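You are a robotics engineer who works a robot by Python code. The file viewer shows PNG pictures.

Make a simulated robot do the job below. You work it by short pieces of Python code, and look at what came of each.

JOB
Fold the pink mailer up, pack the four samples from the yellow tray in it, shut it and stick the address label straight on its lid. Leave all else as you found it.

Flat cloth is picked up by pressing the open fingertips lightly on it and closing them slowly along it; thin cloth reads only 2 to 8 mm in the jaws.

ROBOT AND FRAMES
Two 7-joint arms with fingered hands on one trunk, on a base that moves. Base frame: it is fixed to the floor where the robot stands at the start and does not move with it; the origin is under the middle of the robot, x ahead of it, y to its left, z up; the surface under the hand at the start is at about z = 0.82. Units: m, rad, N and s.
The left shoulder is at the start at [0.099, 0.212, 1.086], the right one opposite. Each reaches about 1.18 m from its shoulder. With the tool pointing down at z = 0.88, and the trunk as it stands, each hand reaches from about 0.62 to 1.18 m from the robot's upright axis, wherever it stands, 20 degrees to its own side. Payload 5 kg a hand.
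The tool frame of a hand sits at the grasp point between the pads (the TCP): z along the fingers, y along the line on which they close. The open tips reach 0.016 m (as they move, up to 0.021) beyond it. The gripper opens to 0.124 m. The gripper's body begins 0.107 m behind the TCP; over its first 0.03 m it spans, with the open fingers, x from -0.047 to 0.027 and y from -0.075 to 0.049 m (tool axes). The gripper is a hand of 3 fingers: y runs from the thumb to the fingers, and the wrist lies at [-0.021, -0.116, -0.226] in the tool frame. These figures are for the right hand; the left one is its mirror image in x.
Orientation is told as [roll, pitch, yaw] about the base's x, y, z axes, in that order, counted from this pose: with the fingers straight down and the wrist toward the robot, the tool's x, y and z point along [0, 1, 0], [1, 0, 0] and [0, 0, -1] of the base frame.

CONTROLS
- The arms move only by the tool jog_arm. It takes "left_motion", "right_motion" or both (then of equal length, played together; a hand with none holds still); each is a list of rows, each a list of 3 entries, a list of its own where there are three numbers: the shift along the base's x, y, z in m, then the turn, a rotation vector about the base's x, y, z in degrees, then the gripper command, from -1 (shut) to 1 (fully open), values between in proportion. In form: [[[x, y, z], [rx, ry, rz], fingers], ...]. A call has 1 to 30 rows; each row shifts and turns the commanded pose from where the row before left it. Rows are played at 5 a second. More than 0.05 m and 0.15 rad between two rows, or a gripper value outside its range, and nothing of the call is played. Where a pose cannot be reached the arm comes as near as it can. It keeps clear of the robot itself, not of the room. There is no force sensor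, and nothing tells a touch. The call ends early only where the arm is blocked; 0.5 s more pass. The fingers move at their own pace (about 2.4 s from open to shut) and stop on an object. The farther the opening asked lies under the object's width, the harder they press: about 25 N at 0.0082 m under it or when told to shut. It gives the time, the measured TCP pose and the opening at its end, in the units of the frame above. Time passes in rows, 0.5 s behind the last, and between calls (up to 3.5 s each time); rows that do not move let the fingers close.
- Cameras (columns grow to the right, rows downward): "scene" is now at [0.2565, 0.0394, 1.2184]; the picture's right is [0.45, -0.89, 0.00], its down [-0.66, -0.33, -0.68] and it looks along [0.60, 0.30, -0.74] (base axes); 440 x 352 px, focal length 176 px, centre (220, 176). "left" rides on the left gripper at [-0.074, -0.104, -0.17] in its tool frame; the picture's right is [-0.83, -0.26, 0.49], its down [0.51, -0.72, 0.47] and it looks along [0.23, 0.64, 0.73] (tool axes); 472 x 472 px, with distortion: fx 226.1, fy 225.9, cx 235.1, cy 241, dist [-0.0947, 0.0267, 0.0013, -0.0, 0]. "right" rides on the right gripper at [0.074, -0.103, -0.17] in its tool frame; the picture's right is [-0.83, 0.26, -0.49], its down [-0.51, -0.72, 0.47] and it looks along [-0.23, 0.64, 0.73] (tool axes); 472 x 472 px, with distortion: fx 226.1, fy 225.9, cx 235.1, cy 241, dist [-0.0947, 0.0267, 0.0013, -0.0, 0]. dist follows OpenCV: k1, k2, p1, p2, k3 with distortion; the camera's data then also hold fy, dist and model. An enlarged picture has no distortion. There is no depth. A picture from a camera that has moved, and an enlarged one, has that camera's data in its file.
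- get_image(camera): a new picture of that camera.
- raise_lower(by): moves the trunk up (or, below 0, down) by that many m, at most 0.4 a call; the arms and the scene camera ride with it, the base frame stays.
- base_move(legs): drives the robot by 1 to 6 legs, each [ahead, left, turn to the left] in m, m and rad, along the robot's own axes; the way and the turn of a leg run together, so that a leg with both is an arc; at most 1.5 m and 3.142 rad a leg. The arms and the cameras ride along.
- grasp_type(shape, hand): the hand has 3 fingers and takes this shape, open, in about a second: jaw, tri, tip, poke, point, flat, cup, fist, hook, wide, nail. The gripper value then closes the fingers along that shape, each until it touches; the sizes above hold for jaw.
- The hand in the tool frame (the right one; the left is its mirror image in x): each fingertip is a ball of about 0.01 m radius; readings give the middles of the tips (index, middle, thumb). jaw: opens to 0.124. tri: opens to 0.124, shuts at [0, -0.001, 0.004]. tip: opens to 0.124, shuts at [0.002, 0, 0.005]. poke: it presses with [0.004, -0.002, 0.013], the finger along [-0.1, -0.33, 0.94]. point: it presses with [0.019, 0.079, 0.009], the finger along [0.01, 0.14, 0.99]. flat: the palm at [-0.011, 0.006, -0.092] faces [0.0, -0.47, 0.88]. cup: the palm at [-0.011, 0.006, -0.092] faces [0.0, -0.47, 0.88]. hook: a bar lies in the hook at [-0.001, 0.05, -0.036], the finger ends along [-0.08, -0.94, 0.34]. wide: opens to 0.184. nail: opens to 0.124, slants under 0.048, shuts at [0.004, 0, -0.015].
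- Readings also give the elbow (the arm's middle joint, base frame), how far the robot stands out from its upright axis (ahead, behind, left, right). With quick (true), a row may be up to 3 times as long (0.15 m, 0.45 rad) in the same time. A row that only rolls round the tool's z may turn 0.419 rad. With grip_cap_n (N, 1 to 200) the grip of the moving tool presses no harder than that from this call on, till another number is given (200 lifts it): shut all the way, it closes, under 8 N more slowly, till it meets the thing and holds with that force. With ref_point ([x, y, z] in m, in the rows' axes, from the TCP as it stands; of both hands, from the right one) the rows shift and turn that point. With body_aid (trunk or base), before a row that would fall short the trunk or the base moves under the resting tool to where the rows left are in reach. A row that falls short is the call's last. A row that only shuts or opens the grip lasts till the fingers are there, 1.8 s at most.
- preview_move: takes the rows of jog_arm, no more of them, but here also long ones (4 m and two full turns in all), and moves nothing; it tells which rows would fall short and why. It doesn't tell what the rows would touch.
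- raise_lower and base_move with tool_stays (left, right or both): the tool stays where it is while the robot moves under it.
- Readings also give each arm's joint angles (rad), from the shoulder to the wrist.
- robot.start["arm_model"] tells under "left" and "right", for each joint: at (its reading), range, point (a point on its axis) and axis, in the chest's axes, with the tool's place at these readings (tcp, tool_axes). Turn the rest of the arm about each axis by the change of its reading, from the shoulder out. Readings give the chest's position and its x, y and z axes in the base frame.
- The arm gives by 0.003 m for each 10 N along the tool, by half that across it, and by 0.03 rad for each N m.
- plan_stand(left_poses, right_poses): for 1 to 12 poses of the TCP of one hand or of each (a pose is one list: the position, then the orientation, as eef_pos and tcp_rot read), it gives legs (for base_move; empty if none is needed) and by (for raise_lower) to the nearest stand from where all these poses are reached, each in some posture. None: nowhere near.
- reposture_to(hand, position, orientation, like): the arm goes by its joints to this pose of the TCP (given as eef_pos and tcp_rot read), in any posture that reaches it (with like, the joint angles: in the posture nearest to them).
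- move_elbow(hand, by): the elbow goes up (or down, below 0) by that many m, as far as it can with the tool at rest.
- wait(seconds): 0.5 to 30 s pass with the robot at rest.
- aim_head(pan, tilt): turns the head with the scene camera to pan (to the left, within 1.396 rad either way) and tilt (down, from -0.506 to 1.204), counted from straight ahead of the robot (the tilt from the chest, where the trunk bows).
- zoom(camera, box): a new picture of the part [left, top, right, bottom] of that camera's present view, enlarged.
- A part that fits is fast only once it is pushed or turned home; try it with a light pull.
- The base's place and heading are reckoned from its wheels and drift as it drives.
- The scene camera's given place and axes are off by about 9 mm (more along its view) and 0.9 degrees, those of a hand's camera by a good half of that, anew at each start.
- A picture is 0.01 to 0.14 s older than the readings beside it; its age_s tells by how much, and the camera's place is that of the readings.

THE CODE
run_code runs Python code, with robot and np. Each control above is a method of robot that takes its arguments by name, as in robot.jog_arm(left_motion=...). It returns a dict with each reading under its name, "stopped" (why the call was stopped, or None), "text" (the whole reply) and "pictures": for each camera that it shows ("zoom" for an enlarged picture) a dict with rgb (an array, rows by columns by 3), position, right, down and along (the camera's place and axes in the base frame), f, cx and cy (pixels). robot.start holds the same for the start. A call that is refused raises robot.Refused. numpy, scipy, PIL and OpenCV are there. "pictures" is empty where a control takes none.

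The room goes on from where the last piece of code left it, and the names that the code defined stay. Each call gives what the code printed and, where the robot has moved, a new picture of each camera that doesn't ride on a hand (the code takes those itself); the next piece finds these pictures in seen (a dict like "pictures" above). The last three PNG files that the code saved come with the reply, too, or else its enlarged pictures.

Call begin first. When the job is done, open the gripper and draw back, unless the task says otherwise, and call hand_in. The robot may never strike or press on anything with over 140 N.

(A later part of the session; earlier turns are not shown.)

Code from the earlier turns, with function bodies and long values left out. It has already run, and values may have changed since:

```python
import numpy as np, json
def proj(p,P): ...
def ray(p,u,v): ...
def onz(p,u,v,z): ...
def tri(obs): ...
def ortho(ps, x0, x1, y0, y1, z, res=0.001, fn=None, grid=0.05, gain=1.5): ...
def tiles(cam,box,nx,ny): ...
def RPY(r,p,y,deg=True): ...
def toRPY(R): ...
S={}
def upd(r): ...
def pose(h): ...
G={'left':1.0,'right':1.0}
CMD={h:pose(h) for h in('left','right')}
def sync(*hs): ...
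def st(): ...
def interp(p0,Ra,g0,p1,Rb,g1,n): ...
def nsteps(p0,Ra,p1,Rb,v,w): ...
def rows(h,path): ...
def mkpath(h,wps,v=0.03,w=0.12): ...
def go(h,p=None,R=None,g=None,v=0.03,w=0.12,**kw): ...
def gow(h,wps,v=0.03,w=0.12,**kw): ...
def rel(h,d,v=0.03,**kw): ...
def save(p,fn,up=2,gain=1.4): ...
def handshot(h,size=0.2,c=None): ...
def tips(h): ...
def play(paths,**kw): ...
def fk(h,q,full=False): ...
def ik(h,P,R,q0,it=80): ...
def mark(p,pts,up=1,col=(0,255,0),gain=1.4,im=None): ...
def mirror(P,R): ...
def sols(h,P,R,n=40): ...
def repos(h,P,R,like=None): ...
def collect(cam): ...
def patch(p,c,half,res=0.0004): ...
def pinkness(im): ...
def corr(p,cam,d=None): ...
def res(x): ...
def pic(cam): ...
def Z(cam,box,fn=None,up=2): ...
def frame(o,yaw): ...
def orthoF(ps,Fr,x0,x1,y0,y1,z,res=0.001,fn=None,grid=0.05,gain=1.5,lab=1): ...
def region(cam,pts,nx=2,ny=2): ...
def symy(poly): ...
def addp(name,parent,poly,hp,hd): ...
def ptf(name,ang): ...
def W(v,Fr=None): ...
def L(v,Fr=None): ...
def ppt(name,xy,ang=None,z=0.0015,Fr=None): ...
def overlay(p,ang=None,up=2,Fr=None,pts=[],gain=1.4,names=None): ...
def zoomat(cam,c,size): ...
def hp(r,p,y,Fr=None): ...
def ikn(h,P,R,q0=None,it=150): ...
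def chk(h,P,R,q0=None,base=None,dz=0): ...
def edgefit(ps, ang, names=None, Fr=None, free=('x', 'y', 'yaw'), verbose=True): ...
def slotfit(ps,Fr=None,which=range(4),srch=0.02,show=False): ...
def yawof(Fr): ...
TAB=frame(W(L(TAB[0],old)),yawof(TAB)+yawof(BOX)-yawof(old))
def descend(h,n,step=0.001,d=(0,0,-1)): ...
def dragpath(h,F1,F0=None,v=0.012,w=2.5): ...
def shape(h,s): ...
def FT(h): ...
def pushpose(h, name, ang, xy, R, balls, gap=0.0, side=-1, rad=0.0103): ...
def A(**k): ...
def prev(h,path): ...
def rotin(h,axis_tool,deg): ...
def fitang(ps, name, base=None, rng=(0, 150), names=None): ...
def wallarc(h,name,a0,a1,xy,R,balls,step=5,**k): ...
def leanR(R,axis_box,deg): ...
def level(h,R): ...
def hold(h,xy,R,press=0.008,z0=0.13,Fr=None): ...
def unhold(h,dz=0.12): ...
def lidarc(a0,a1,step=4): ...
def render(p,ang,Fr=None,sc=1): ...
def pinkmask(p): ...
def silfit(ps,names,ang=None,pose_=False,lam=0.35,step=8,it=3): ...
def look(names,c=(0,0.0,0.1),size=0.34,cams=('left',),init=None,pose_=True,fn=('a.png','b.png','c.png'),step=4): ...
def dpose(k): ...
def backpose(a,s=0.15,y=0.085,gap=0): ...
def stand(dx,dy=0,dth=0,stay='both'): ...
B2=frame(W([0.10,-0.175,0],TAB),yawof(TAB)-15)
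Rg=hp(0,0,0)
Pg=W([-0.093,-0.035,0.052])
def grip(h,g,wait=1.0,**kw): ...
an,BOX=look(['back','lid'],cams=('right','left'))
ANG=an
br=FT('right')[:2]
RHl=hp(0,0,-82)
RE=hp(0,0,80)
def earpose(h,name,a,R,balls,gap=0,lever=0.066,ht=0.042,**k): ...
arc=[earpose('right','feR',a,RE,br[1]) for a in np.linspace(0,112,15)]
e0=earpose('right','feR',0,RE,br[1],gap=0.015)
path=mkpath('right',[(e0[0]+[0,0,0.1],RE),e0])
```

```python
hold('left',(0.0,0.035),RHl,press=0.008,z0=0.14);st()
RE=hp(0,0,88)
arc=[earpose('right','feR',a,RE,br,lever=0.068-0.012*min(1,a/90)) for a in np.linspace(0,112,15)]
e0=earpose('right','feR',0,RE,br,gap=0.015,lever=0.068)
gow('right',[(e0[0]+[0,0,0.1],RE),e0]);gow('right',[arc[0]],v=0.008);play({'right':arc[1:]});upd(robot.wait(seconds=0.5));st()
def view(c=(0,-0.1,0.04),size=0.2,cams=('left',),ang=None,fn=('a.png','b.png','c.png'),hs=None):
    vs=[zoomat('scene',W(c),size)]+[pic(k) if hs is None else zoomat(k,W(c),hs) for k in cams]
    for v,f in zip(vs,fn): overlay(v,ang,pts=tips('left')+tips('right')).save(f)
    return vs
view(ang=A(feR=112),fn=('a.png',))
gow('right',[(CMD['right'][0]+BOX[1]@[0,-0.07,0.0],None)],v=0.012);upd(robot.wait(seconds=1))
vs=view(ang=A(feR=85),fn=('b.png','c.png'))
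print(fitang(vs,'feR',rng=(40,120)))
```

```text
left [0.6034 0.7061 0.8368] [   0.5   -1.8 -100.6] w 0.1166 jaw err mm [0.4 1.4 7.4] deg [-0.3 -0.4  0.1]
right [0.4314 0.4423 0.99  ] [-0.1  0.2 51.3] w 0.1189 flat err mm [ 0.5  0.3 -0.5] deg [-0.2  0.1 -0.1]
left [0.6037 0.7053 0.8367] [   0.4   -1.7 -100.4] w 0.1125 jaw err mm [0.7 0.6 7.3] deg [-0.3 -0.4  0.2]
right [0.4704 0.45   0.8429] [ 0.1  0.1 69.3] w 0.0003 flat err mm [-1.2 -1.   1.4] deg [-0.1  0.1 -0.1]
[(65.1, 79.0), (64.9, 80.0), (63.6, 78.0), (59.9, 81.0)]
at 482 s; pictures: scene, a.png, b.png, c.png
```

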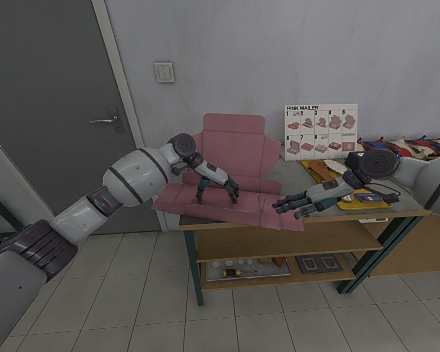

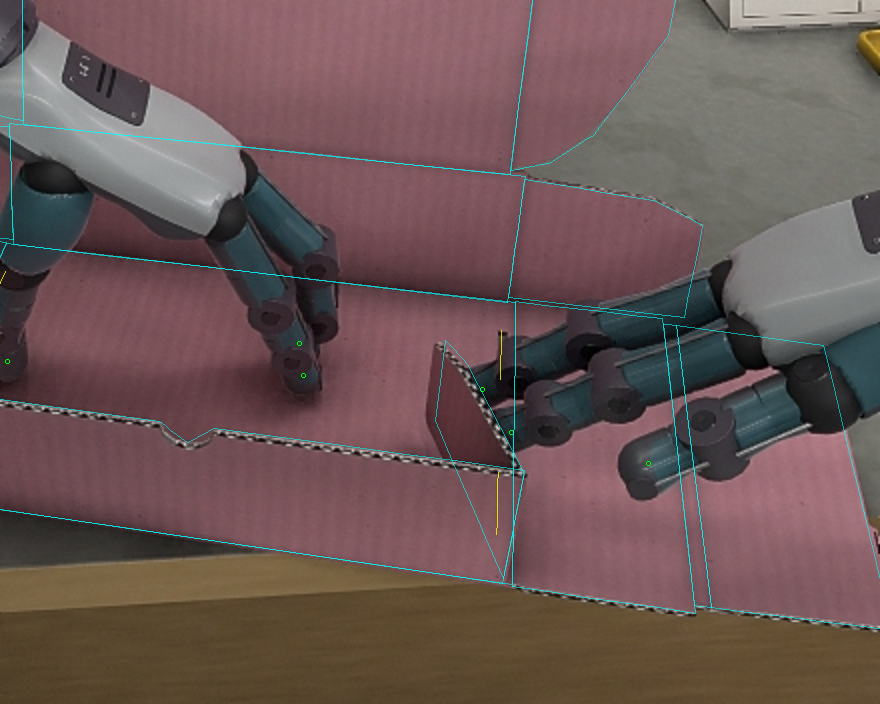

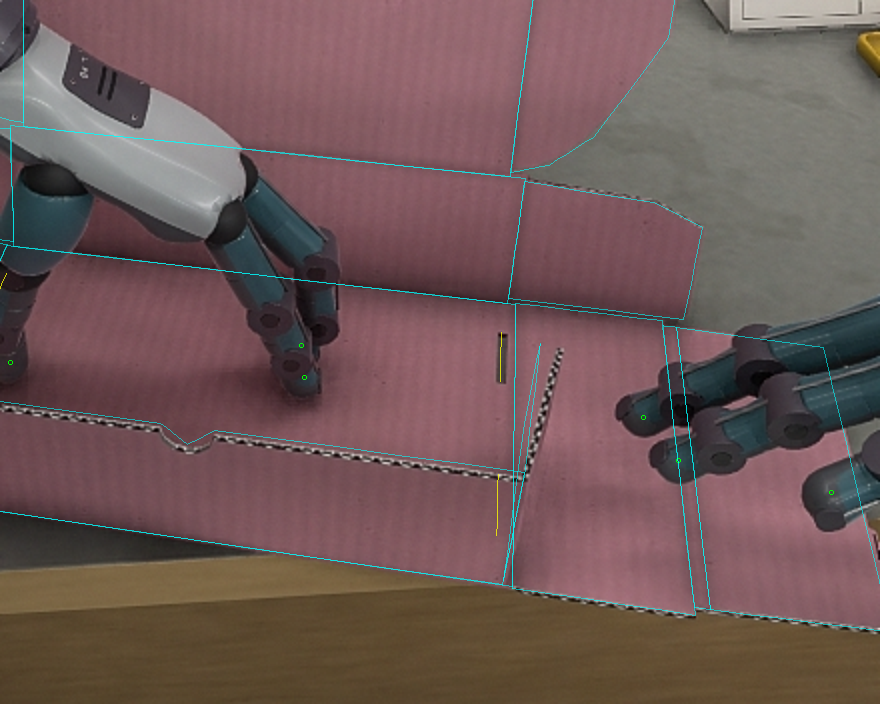

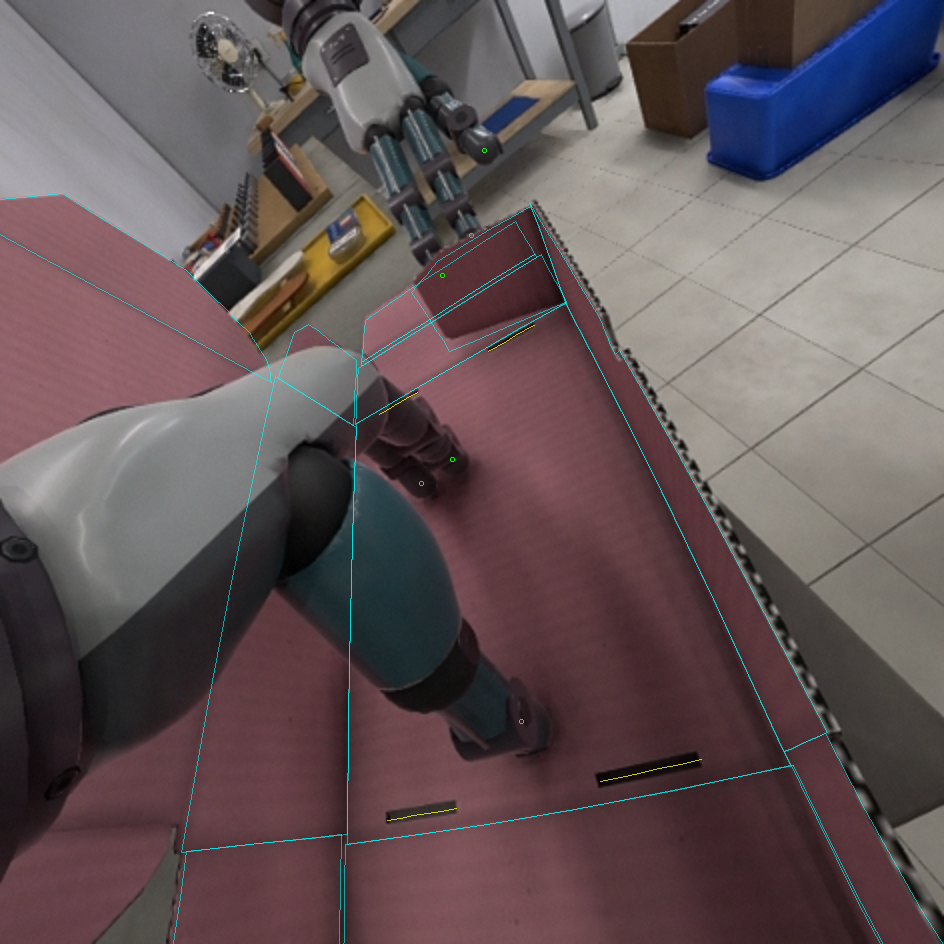

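```python
ANG['front']=83.5
arc=[earpose('right','feR',a,RE,br,lever=0.056) for a in np.linspace(75,119,8)]
gow('right',[arc[0]],v=0.012);play({'right':arc[1:]});upd(robot.wait(seconds=0.5))
rel('right',BOX[1]@[0,-0.10,0.0],v=0.015);ANG['feR']=85
RE2=hp(0,0,98)
e0=earpose('right','beR',0,RE2,br[0],gap=0.012,lever=0.068)
arc=[]
for a in np.linspace(0,119,17):
    k=min(1,a/90);R=hp(0,0,98-8*k)
    arc.append(earpose('right','beR',a,R,br,lever=0.060-0.004*k,back=ANG['back']+5*min(1,a/30)))
path=mkpath('right',[(CMD['right'][0]+BOX[1]@[0,-0.03,0.05],None),(e0[0]+BOX[1]@[0,-0.06,0.05],RE2),(e0[0]+BOX[1]@[0,-0.06,0.0],RE2),e0[:2]])
t=prev('right',path+arc);print(t)
for k in(0,4,8,12,16): print([L(arc[k][0]+arc[k][1]@t_) for t_ in FT('right')])
if t.startswith('every'):
    play({'right':path});gow('right',[arc[0]],v=0.008);play({'right':arc[1:]});upd(robot.wait(seconds=0.5));st()
    view(ang=A(beR=119),fn=('a.png',))
    rel('right',BOX[1]@[0,-0.09,0.0],v=0.012);upd(robot.wait(seconds=1))
    vs=view(ang=A(beR=85),fn=('b.png','c.png'))
    print(fitang(vs,'beR',rng=(40,120)),fitang(vs,'feR',rng=(40,120)))
```

```text
every row is in reach
[array([ 0.1094, -0.2008,  0.0416]), array([ 0.1382, -0.1842,  0.0356]), array([ 0.0827, -0.2547,  0.0707])]
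[array([ 0.068 , -0.2012,  0.0466]), array([ 0.0976, -0.186 ,  0.0406]), array([ 0.0389, -0.2538,  0.0757])]
[array([ 0.0362, -0.1796,  0.0485]), array([ 0.0664, -0.1657,  0.0425]), array([ 0.0047, -0.2308,  0.0776])]
[array([ 0.023 , -0.1579,  0.0493]), array([ 0.0538, -0.1454,  0.0433]), array([-0.0109, -0.2076,  0.0784])]
[array([ 0.0175, -0.1336,  0.0496]), array([ 0.0483, -0.1212,  0.0436]), array([-0.0164, -0.1833,  0.0787])]
left [0.6052 0.7051 0.836 ] [   0.5   -1.7 -100.7] w 0.1096 jaw err mm [2.2 0.4 6.6] deg [-0.2 -0.5  0. ]
right [0.5424 0.4204 0.8394] [ 0.2  0.  71.4] w 0.1189 flat err mm [-0.8 -1.3 -1. ] deg [0.1 0.2 0.1]
[(50.4, 82.0), (49.2, 83.0), (48.0, 81.0), (47.2, 84.0)] [(65.0, 85.0), (64.9, 84.0), (63.7, 83.0), (59.0, 86.0)]
at 504 s; pictures: scene, a.png, b.png, c.png
```

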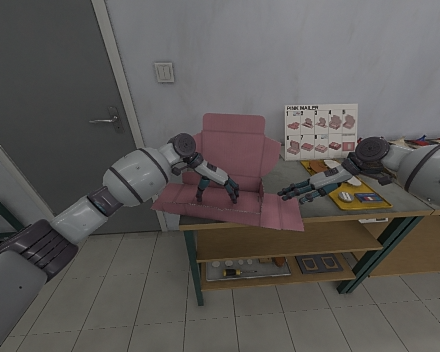

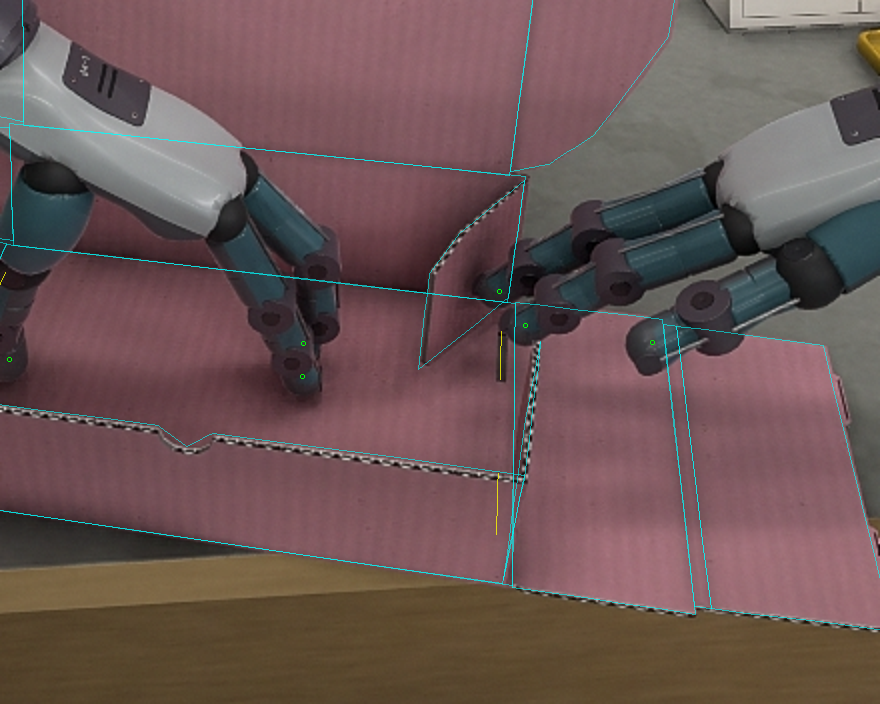

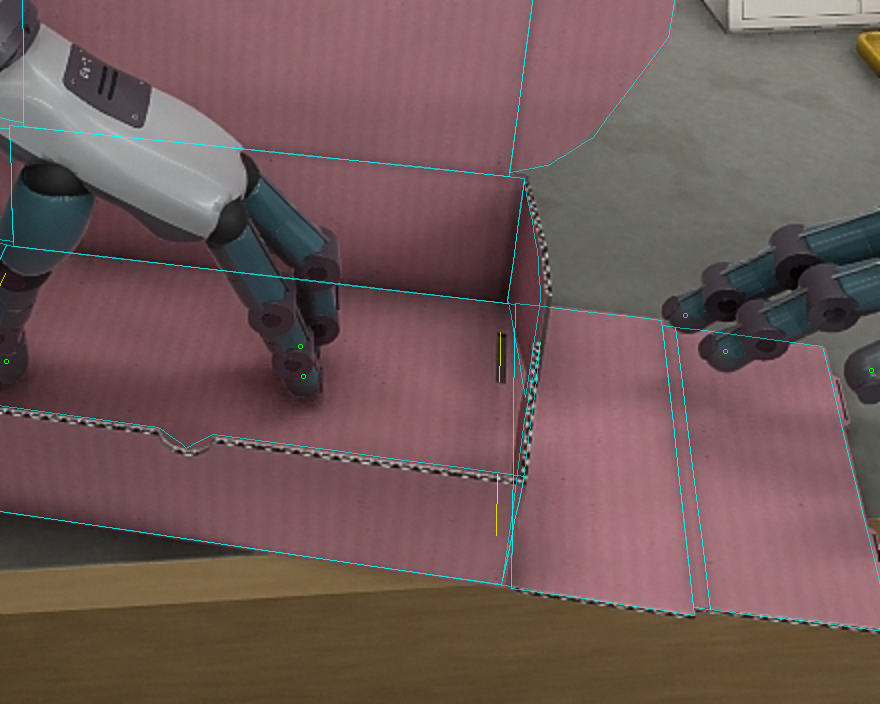

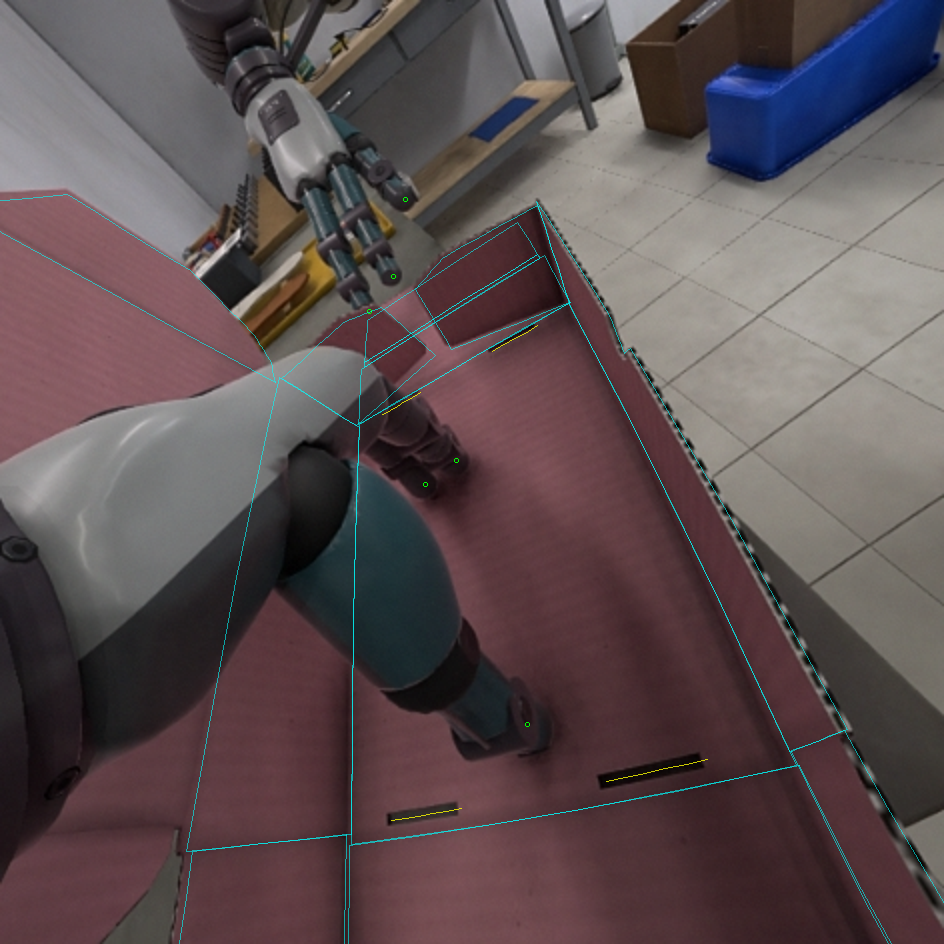

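```python
ANG.update(front=82.5,beR=82,feR=85)
unhold('left',0.02);hold('left',(0.0,0.048),RHl,press=0.008,z0=0.03)
R1=hp(0,0,55);mid=FT('right')[1]
Pu=W([-0.073,-0.205,-0.042])-R1@mid
print([L(Pu+R1@t,TAB) for t in FT('right')],[L(Pu+R1@t) for t in FT('right')])
pre=Pu+BOX[1]@[-0.06,-0.02,0]
arc=[]
for a in np.linspace(0,86,19):
    k=np.clip((a-22)/45,0,1);R=hp(0,0,55+33*k)
    arc.append((pushpose('right','outR',A(outR=a),(-0.073+0.078*k,-0.205+0.008*k),R,mid),R,1))
path=mkpath('right',[(CMD['right'][0]+BOX[1]@[-0.05,-0.03,0.06],None),(pre+[0,0,0.14],R1),(pre,R1)])
t=prev('right',path+[(Pu,R1,1)]+arc);print(t)
for k in(0,4,8,12,18): print([L(arc[k][0]+arc[k][1]@t_) for t_ in FT('right')],L(arc[k][0]+arc[k][1]@mid,TAB))
```

```text
[array([-0.0549, -0.3398, -0.0348]), array([-0.0248, -0.3548, -0.042 ]), array([-0.1149, -0.3444, -0.0065])] [array([-0.106 , -0.1983, -0.0348]), array([-0.073, -0.205, -0.042]), array([-0.1627, -0.2182, -0.0065])]
every row is in reach
[array([-0.106 , -0.1983, -0.0031]), array([-0.073 , -0.205 , -0.0103]), array([-0.1627, -0.2182,  0.0252])] [-0.0248 -0.3548 -0.0103]
[array([-0.106 , -0.1983,  0.02  ]), array([-0.073 , -0.2051,  0.0128]), array([-0.1627, -0.2183,  0.0483])] [-0.0248 -0.3549  0.0128]
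[array([-0.0786, -0.1956,  0.04  ]), array([-0.0449, -0.1953,  0.0328]), array([-0.1299, -0.2268,  0.0683])] [ 0.0049 -0.3528  0.0328]
[array([-0.0444, -0.1884,  0.0547]), array([-0.0118, -0.18  ,  0.0475]), array([-0.0867, -0.2311,  0.083 ])] [ 0.0408 -0.3465  0.0475]
[array([-0.0263, -0.1648,  0.0682]), array([ 0.005 , -0.1525,  0.061 ]), array([-0.063 , -0.2125,  0.0965])] [ 0.0641 -0.3243  0.061 ]
at 511 s; pictures: scene
```

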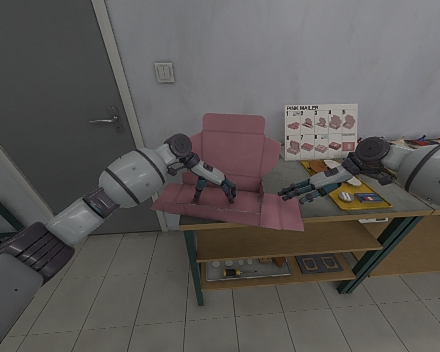

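```python
play({'right':path});go('right',Pu,v=0.012);gow('right',[arc[0]],v=0.006);play({'right':arc[1:10]});upd(robot.wait(seconds=0.5));st()
view(ang=A(outR=43),fn=('a.png',))
play({'right':arc[10:]});upd(robot.wait(seconds=0.5));st()
vs=view(c=(0,-0.1,0.06),ang=A(outR=84,feR=90,beR=90),fn=('b.png','c.png'))
```

```text
left [0.6068 0.7183 0.8364] [   0.5   -1.5 -100.2] w 0.1133 jaw err mm [-0.4  1.3  7.3] deg [-0.2 -0.5  0.5]
right [0.4026 0.4081 0.8348] [ 0.1  0.5 51.6] w 0.0 flat err mm [0.4 0.1 0.6] deg [-0.3  0.4 -0.1]
left [0.6068 0.718  0.8363] [   0.5   -1.4 -100.3] w 0.113 jaw err mm [-0.4  1.   7.2] deg [-0.1 -0.4  0.4]
right [0.4877 0.4065 0.8575] [ 0.1  0.1 69.3] w 0.0 flat err mm [ 0.9 -1.7 -0.7] deg [-0.1  0.1 -0. ]
at 527 s; pictures: scene, a.png, b.png, c.png
```

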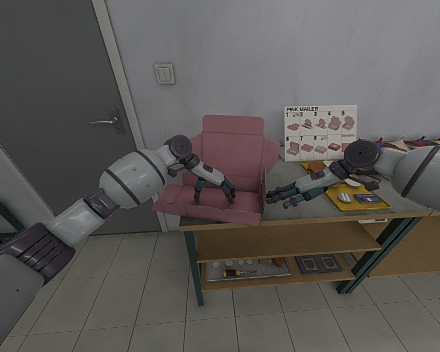

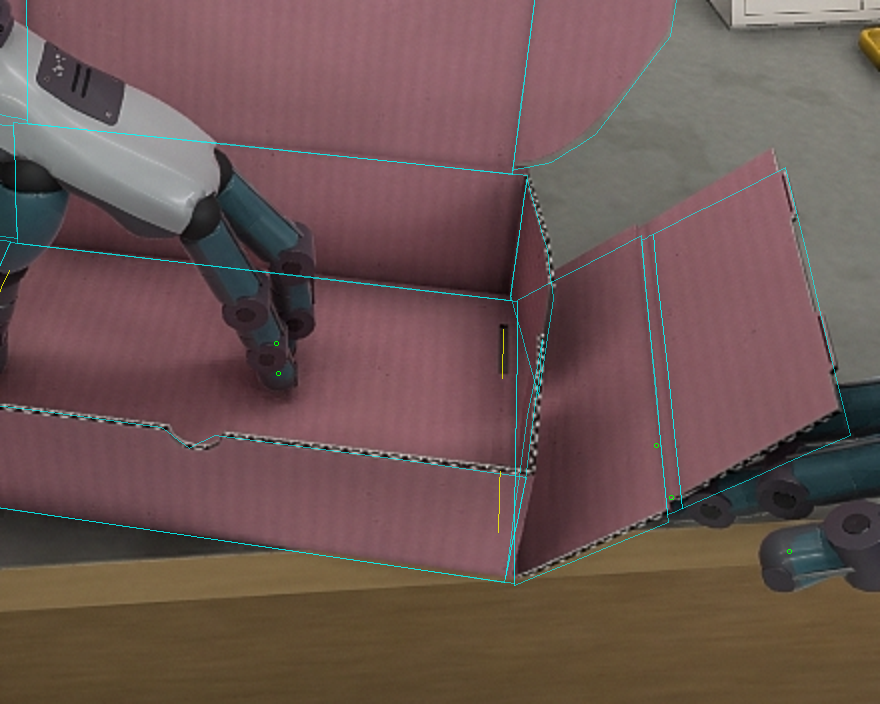

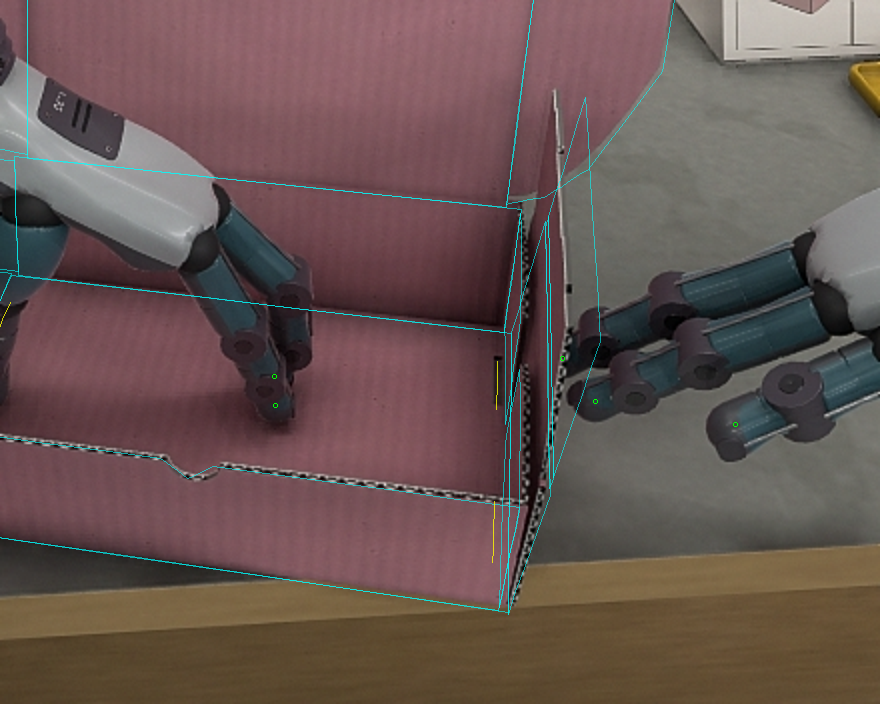

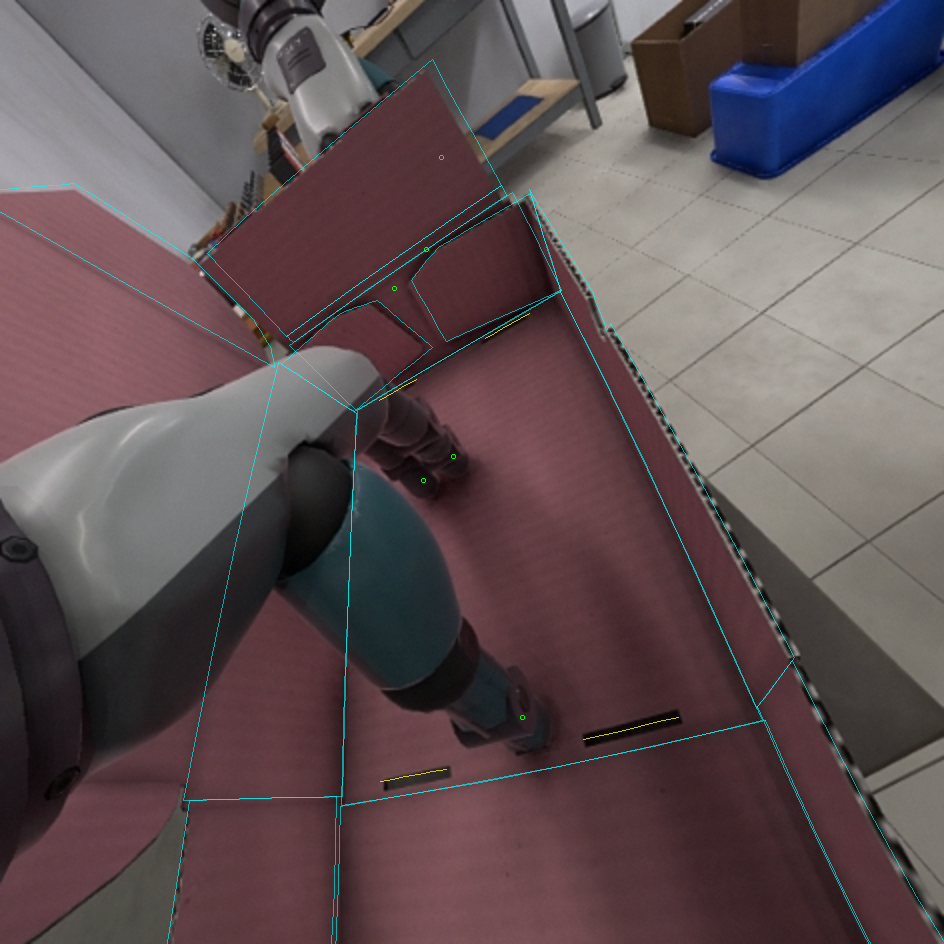

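```python
rel('right',BOX[1]@[0,-0.15,0.03],v=0.015)
shape('right','jaw');upd(robot.wait(seconds=1))
JT=[]
for g in(1,0.5,0.1,-0.3,-0.7):
    grip('right',g,0.5);JT.append((g,FT('right')));print(g,S['right_width'],FT('right').tolist())
grip('right',0.15,0)
an,Fb=look(['outR','inR'],c=(0,-0.1,0.06),size=0.22,init=A(outR=55),pose_=False)
```

```text
1 0.1208 [[0.0084, 0.0704, 0.0043], [-0.0163, 0.0708, 0.0046], [-0.0004, -0.0726, 0.0023]]
0.5 0.0915 [[0.0093, 0.0558, 0.0046], [-0.0165, 0.0559, 0.0033], [-0.0003, -0.0584, 0.0031]]
0.1 0.0674 [[0.009, 0.043, 0.0046], [-0.0149, 0.0439, 0.0052], [0.0002, -0.0454, 0.0036]]
-0.3 0.042 [[0.0078, 0.0305, 0.0047], [-0.0151, 0.0311, 0.0048], [-0.0004, -0.033, 0.0039]]
-0.7 0.0181 [[0.0075, 0.019, 0.0044], [-0.015, 0.0189, 0.0049], [-0.0008, -0.0203, 0.0035]]
{'outR': 63.0, 'inR': -4.5}
at 546 s; pictures: scene, a.png, b.png
```

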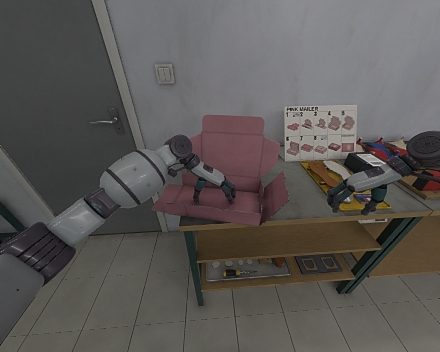

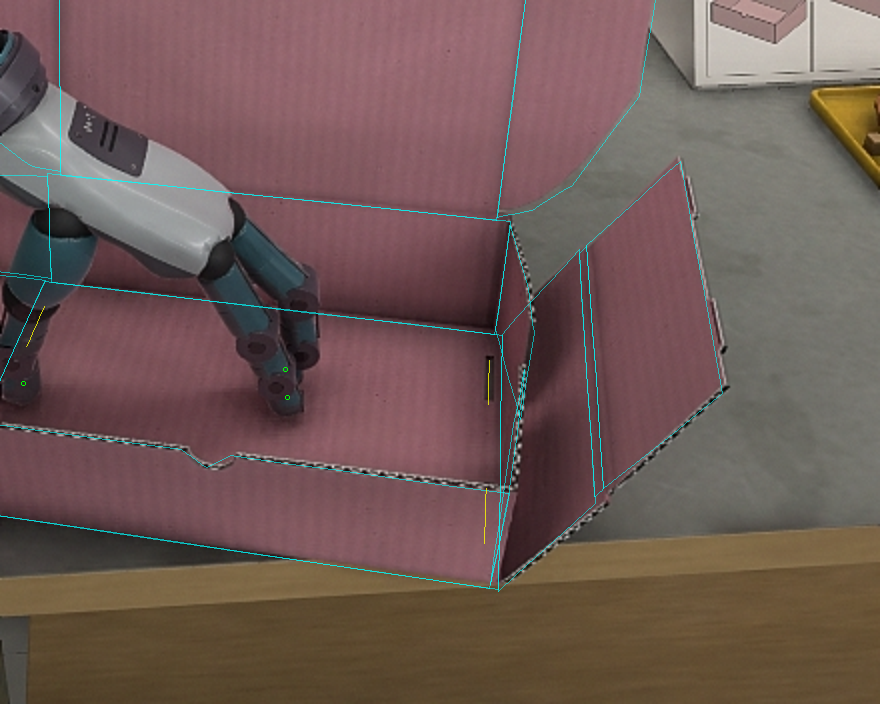

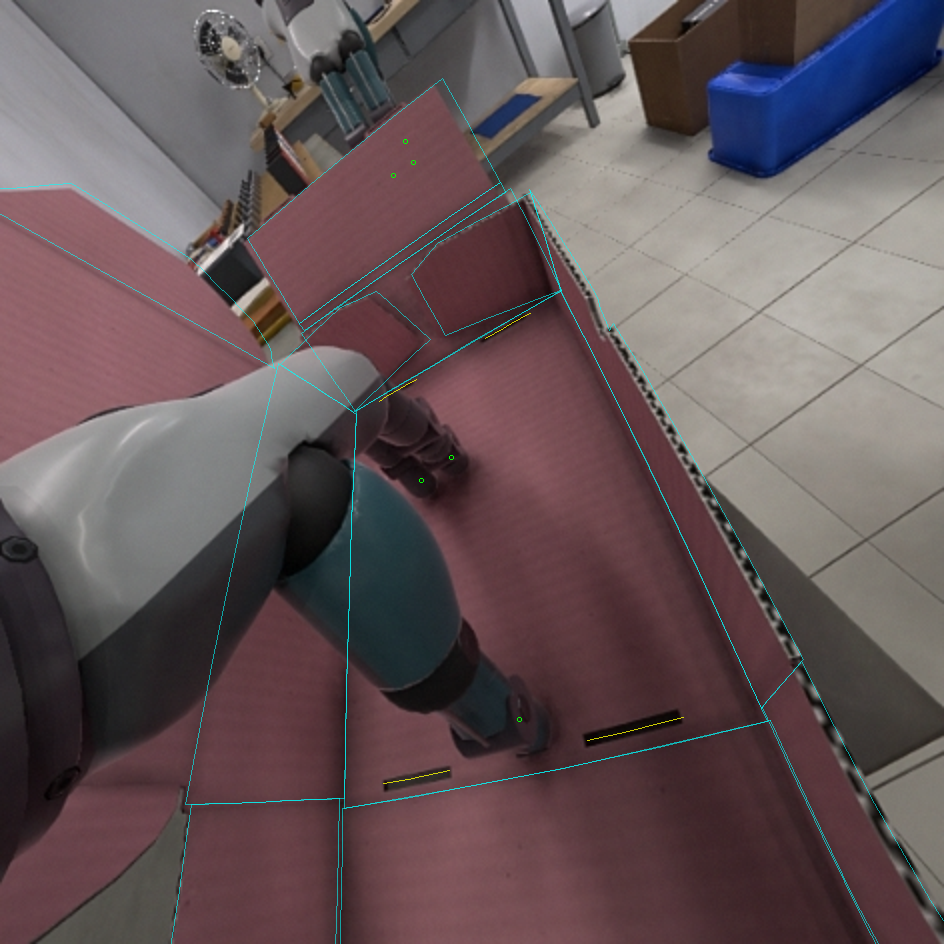

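```python
ANG.update(outR=60,inR=0)
def rollpose(h,out,psi,d=0.05,sep=None,pitch=None,tz=None,gap=0.0,x=0.0,ty=0.1483):
    n='R' if h=='right' else 'L';sy=-1 if h=='right' else 1
    an=A(**{'out'+n:out,'str'+n:psi/2,'in'+n:psi/2})
    Rp,t=ptf('in'+n,an);F=L(ppt('in'+n,(0,sy*(0.2165+d)),an))-Rp[:,2]*(0.0118+gap)
    if tz is not None:
        T=np.array([0,sy*ty,tz]);D=F-T;sep=np.linalg.norm(D);pitch=-np.degrees(np.arctan2(D[2],abs(D[1])))
    R=hp(0,pitch,-sy*90);g=(sep-0.0824)/0.062
    P=W(F+[x,0,0])-R@np.array([0,sep/2-0.001,0.0045])
    return (P,R,float(g))
pa=[rollpose('right',o,p,sep=0.08,pitch=-35) for o,p in zip(np.linspace(56,90,9),np.linspace(0,30,9))]
pb=[rollpose('right',90,p,sep=0.08,pitch=-35) for p in np.linspace(30,90,11)][1:]
s0=rollpose('right',56,0,sep=0.08,pitch=-35,gap=0.015)
path=mkpath('right',[(s0[0]+BOX[1]@[0,-0.04,0.02],s0[1],s0[2]),s0])
t=prev('right',path+pa+pb);print(t)
def tipsat(q):
    s=0.0824+0.062*q[2];return [L(q[0]+q[1]@np.array([0,y,0.0045])) for y in(s/2-0.001,-s/2-0.001)]
for q in(s0,pa[-1],pb[4],pb[-1]): print(tipsat(q))
if t.startswith('every'):
    play({'right':path});upd(robot.wait(seconds=0.5));gow('right',[pa[0]],v=0.008);play({'right':pa[1:]});upd(robot.wait(seconds=0.5))
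    view(c=(0,-0.1,0.07),ang=A(outR=90,strR=15,inR=15,feR=90,beR=90),fn=('a.png',),cams=())
    play({'right':pb});upd(robot.wait(seconds=0.5));st()
    view(c=(0,-0.1,0.06),size=0.16,ang=A(outR=90,strR=45,inR=45,feR=90,beR=90),fn=('b.png','c.png'))
```

```text
every row is in reach
[array([-0.    , -0.2314,  0.0943]), array([ 0.    , -0.2969,  0.0484])]
[array([ 0.    , -0.12  ,  0.1305]), array([ 0.    , -0.1856,  0.0846])]
[array([ 0.    , -0.0958,  0.1158]), array([ 0.    , -0.1614,  0.07  ])]
[array([ 0.    , -0.0819,  0.0914]), array([ 0.    , -0.1474,  0.0455])]
left [0.6094 0.719  0.8367] [   0.6   -1.5 -100.6] w 0.1098 jaw err mm [2.2 2.  7.6] deg [-0.3 -0.5  0.1]
right [0.5535 0.5603 0.8941] [ -0.1 -35.5  71.2] w 0.0598 jaw err mm [-1.1 -1.   0.9] deg [ 0.5 -0.2 -0.2]
at 559 s; pictures: scene, a.png, b.png, c.png
```

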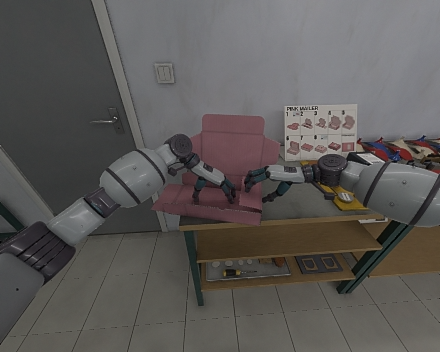

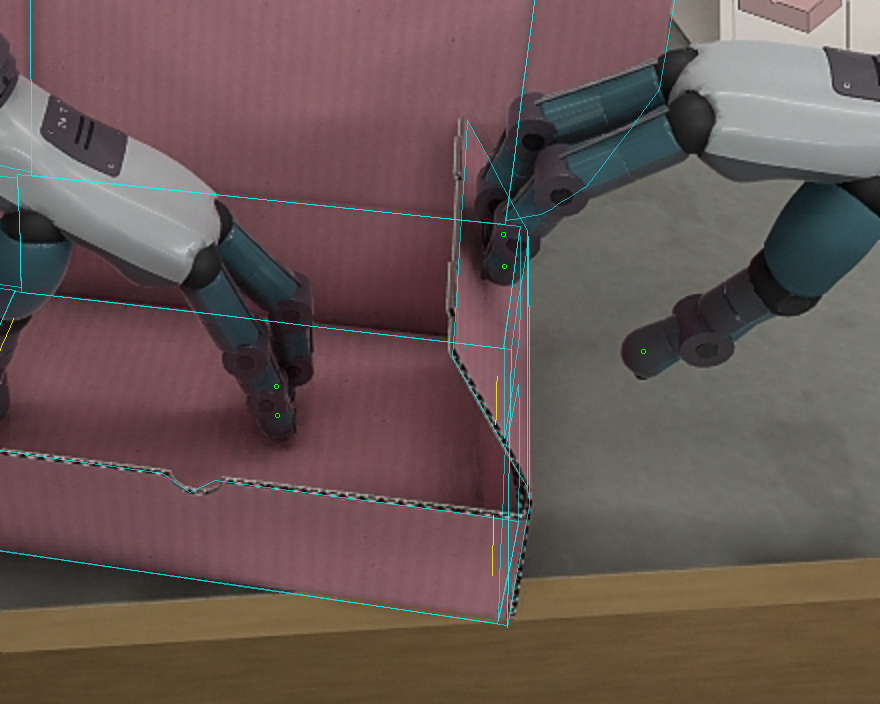

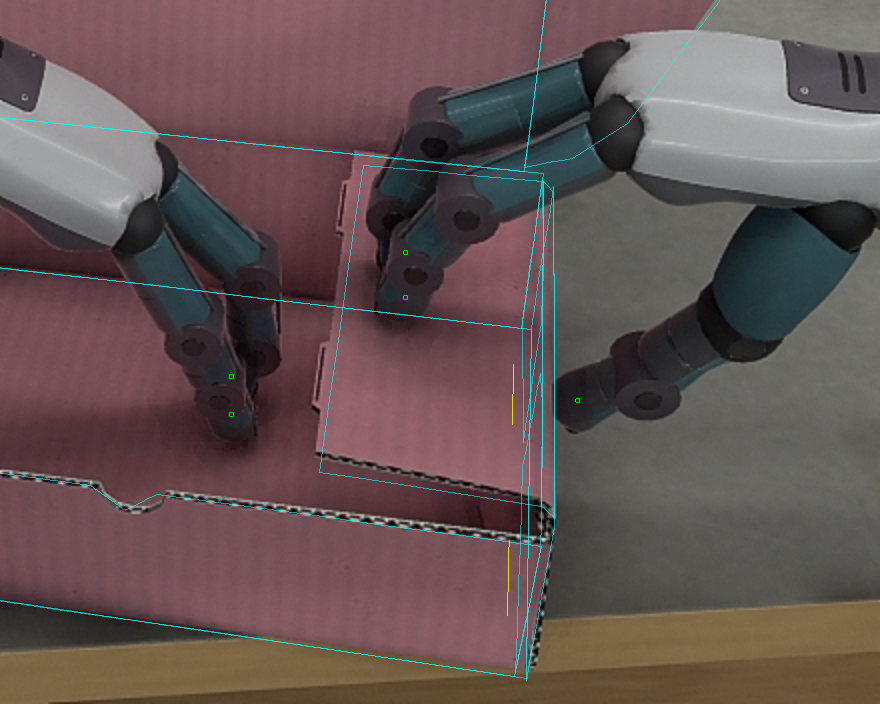

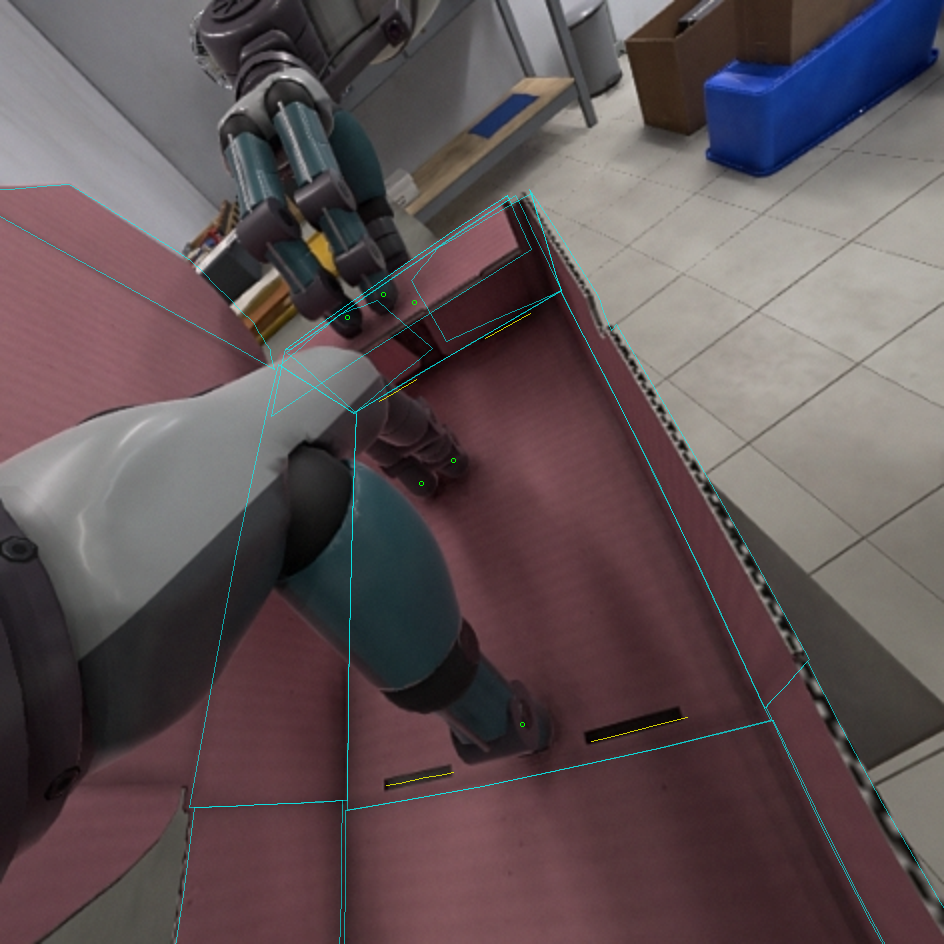

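```python
pc=[rollpose('right',90,p,tz=0.0455-0.012*(p-90)/90,ty=0.1478) for p in (100,110,120,130,138,146,154,161,168,174,180)]
for q in pc: print(np.degrees(toRPY(q[1])).round(0),round(q[2],2),tipsat(q))
def dense(h,path,v=0.006,w=0.07):
    out=[];p,R=CMD[h];g=G[h]
    for q in path:
        n=nsteps(p,R,q[0],q[1],v,w);out+=interp(p,R,g,q[0],q[1],q[2],n);p,R,g=q
    return out
play({'right':dense('right',pc[:6])},grip_cap_n=20);upd(robot.wait(seconds=0.5));st();print([L(t) for t in tips('right')])
view(c=(0,-0.11,0.04),size=0.14,ang=A(outR=90,strR=73,inR=73,feR=90,beR=90),hs=0.13)
```

```text
[  0. -29.  71.] -0.08 [array([ 0.    , -0.0802,  0.0821]), array([-0.    , -0.1478,  0.0442])]
[ -0. -24.  71.] -0.14 [array([ 0.    , -0.0802,  0.0727]), array([ 0.    , -0.1478,  0.0428])]
[ -0. -18.  71.] -0.21 [array([-0.    , -0.0817,  0.0635]), array([-0.    , -0.1478,  0.0415])]
[  0. -13.  71.] -0.29 [array([-0.    , -0.0847,  0.0546]), array([-0.    , -0.1478,  0.0402])]
[ 0. -9. 71.] -0.36 [array([-0.    , -0.0882,  0.0481]), array([ 0.    , -0.1478,  0.0391])]
[ 0. -4. 71.] -0.44 [array([ 0.    , -0.0925,  0.042 ]), array([ 0.    , -0.1478,  0.038 ])]
[ 0.  0. 71.] -0.52 [array([-0.    , -0.0976,  0.0367]), array([-0.    , -0.1478,  0.037 ])]
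[ 0.  4. 71.] -0.6 [array([ 0.    , -0.1027,  0.0326]), array([ 0.    , -0.1478,  0.036 ])]
[ 0.  8. 71.] -0.68 [array([ 0.    , -0.1081,  0.0292]), array([ 0.    , -0.1478,  0.0351])]
[ 0. 12. 71.] -0.76 [array([ 0.    , -0.113 ,  0.0268]), array([-0.    , -0.1478,  0.0343])]
[ 0. 16. 71.] -0.83 [array([-0.    , -0.1182,  0.025 ]), array([ 0.    , -0.1478,  0.0335])]
left [0.6072 0.7169 0.8365] [   0.5   -1.5 -100.5] w 0.11 jaw err mm [-0.  -0.1  7.4] deg [-0.2 -0.4  0.2]
right [0.5534 0.5568 0.865 ] [-0.1 -4.4 71.2] w 0.0346 jaw err mm [-0.2 -1.6 -0.1] deg [ 0.2 -0.1 -0.1]
[array([-0.0084, -0.0955,  0.0424]), array([ 0.0166, -0.0944,  0.0415]), array([ 0.0003, -0.1474,  0.0399])]
at 565 s; pictures: scene, a.png, b.png
```

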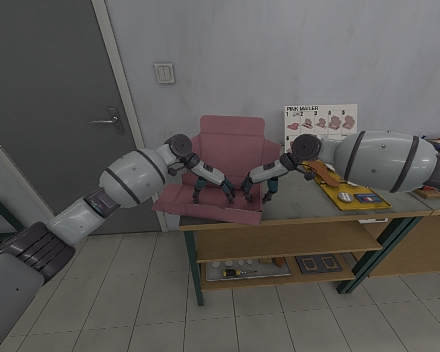

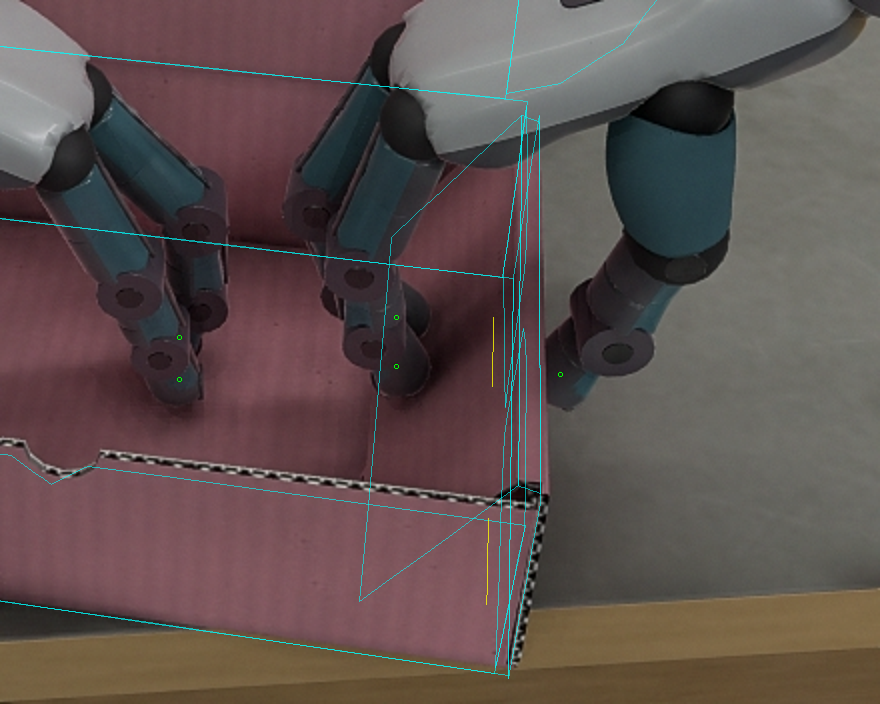

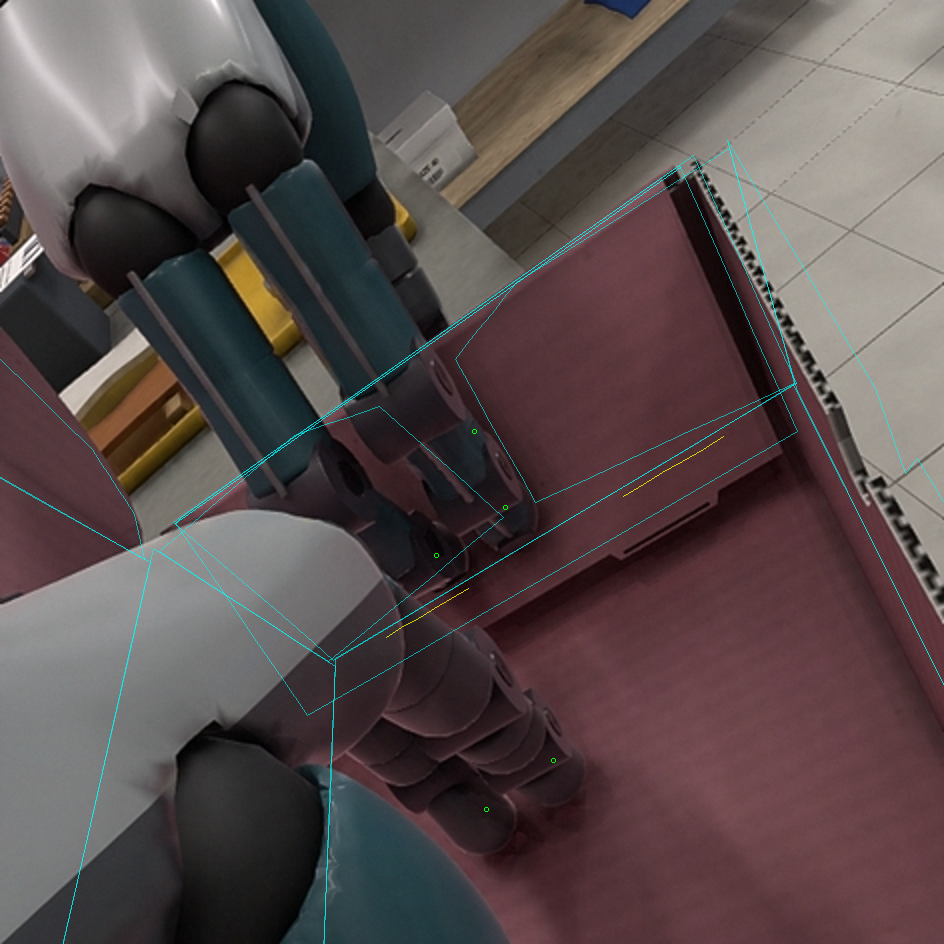

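```python
play({'right':dense('right',pc[6:],v=0.004,w=0.05)});upd(robot.wait(seconds=0.5));print([L(t) for t in tips('right')])
grip('right',-1,0.8);st();print([L(t) for t in tips('right')])
ANG.update(outR=90,strR=90,inR=90,feR=90,beR=90,front=89,back=89)
view(c=(0,-0.12,0.03),size=0.14,hs=0.12,fn=('a.png','b.png'))
p,R=CMD['right'];grip('right',-0.2,1.0)
save(zoomat('left',W([0,-0.12,0.03]),0.12),'c.png');print([L(t) for t in tips('right')])
```

```text
[array([-0.0086, -0.1088,  0.0315]), array([ 0.015 , -0.1064,  0.0319]), array([-0.0002, -0.1473,  0.0424])]
left [0.6078 0.7182 0.8366] [   0.6   -1.8 -100.6] w 0.1103 jaw err mm [0.6 1.2 7.5] deg [-0.6 -0.5  0.1]
right [0.5514 0.5519 0.8605] [-0.3 14.7 71.4] w 0.0244 jaw err mm [1.4 4.2 6.7] deg [ 1.2 -0.7  0.2]
[array([-0.0086, -0.1088,  0.0315]), array([ 0.015 , -0.1064,  0.0319]), array([-0.0002, -0.1473,  0.0424])]
[array([-0.0063, -0.0989,  0.0188]), array([ 0.0154, -0.0995,  0.0196]), array([ 0.0014, -0.1665,  0.0403])]
at 576 s; pictures: scene, a.png, b.png, c.png
```

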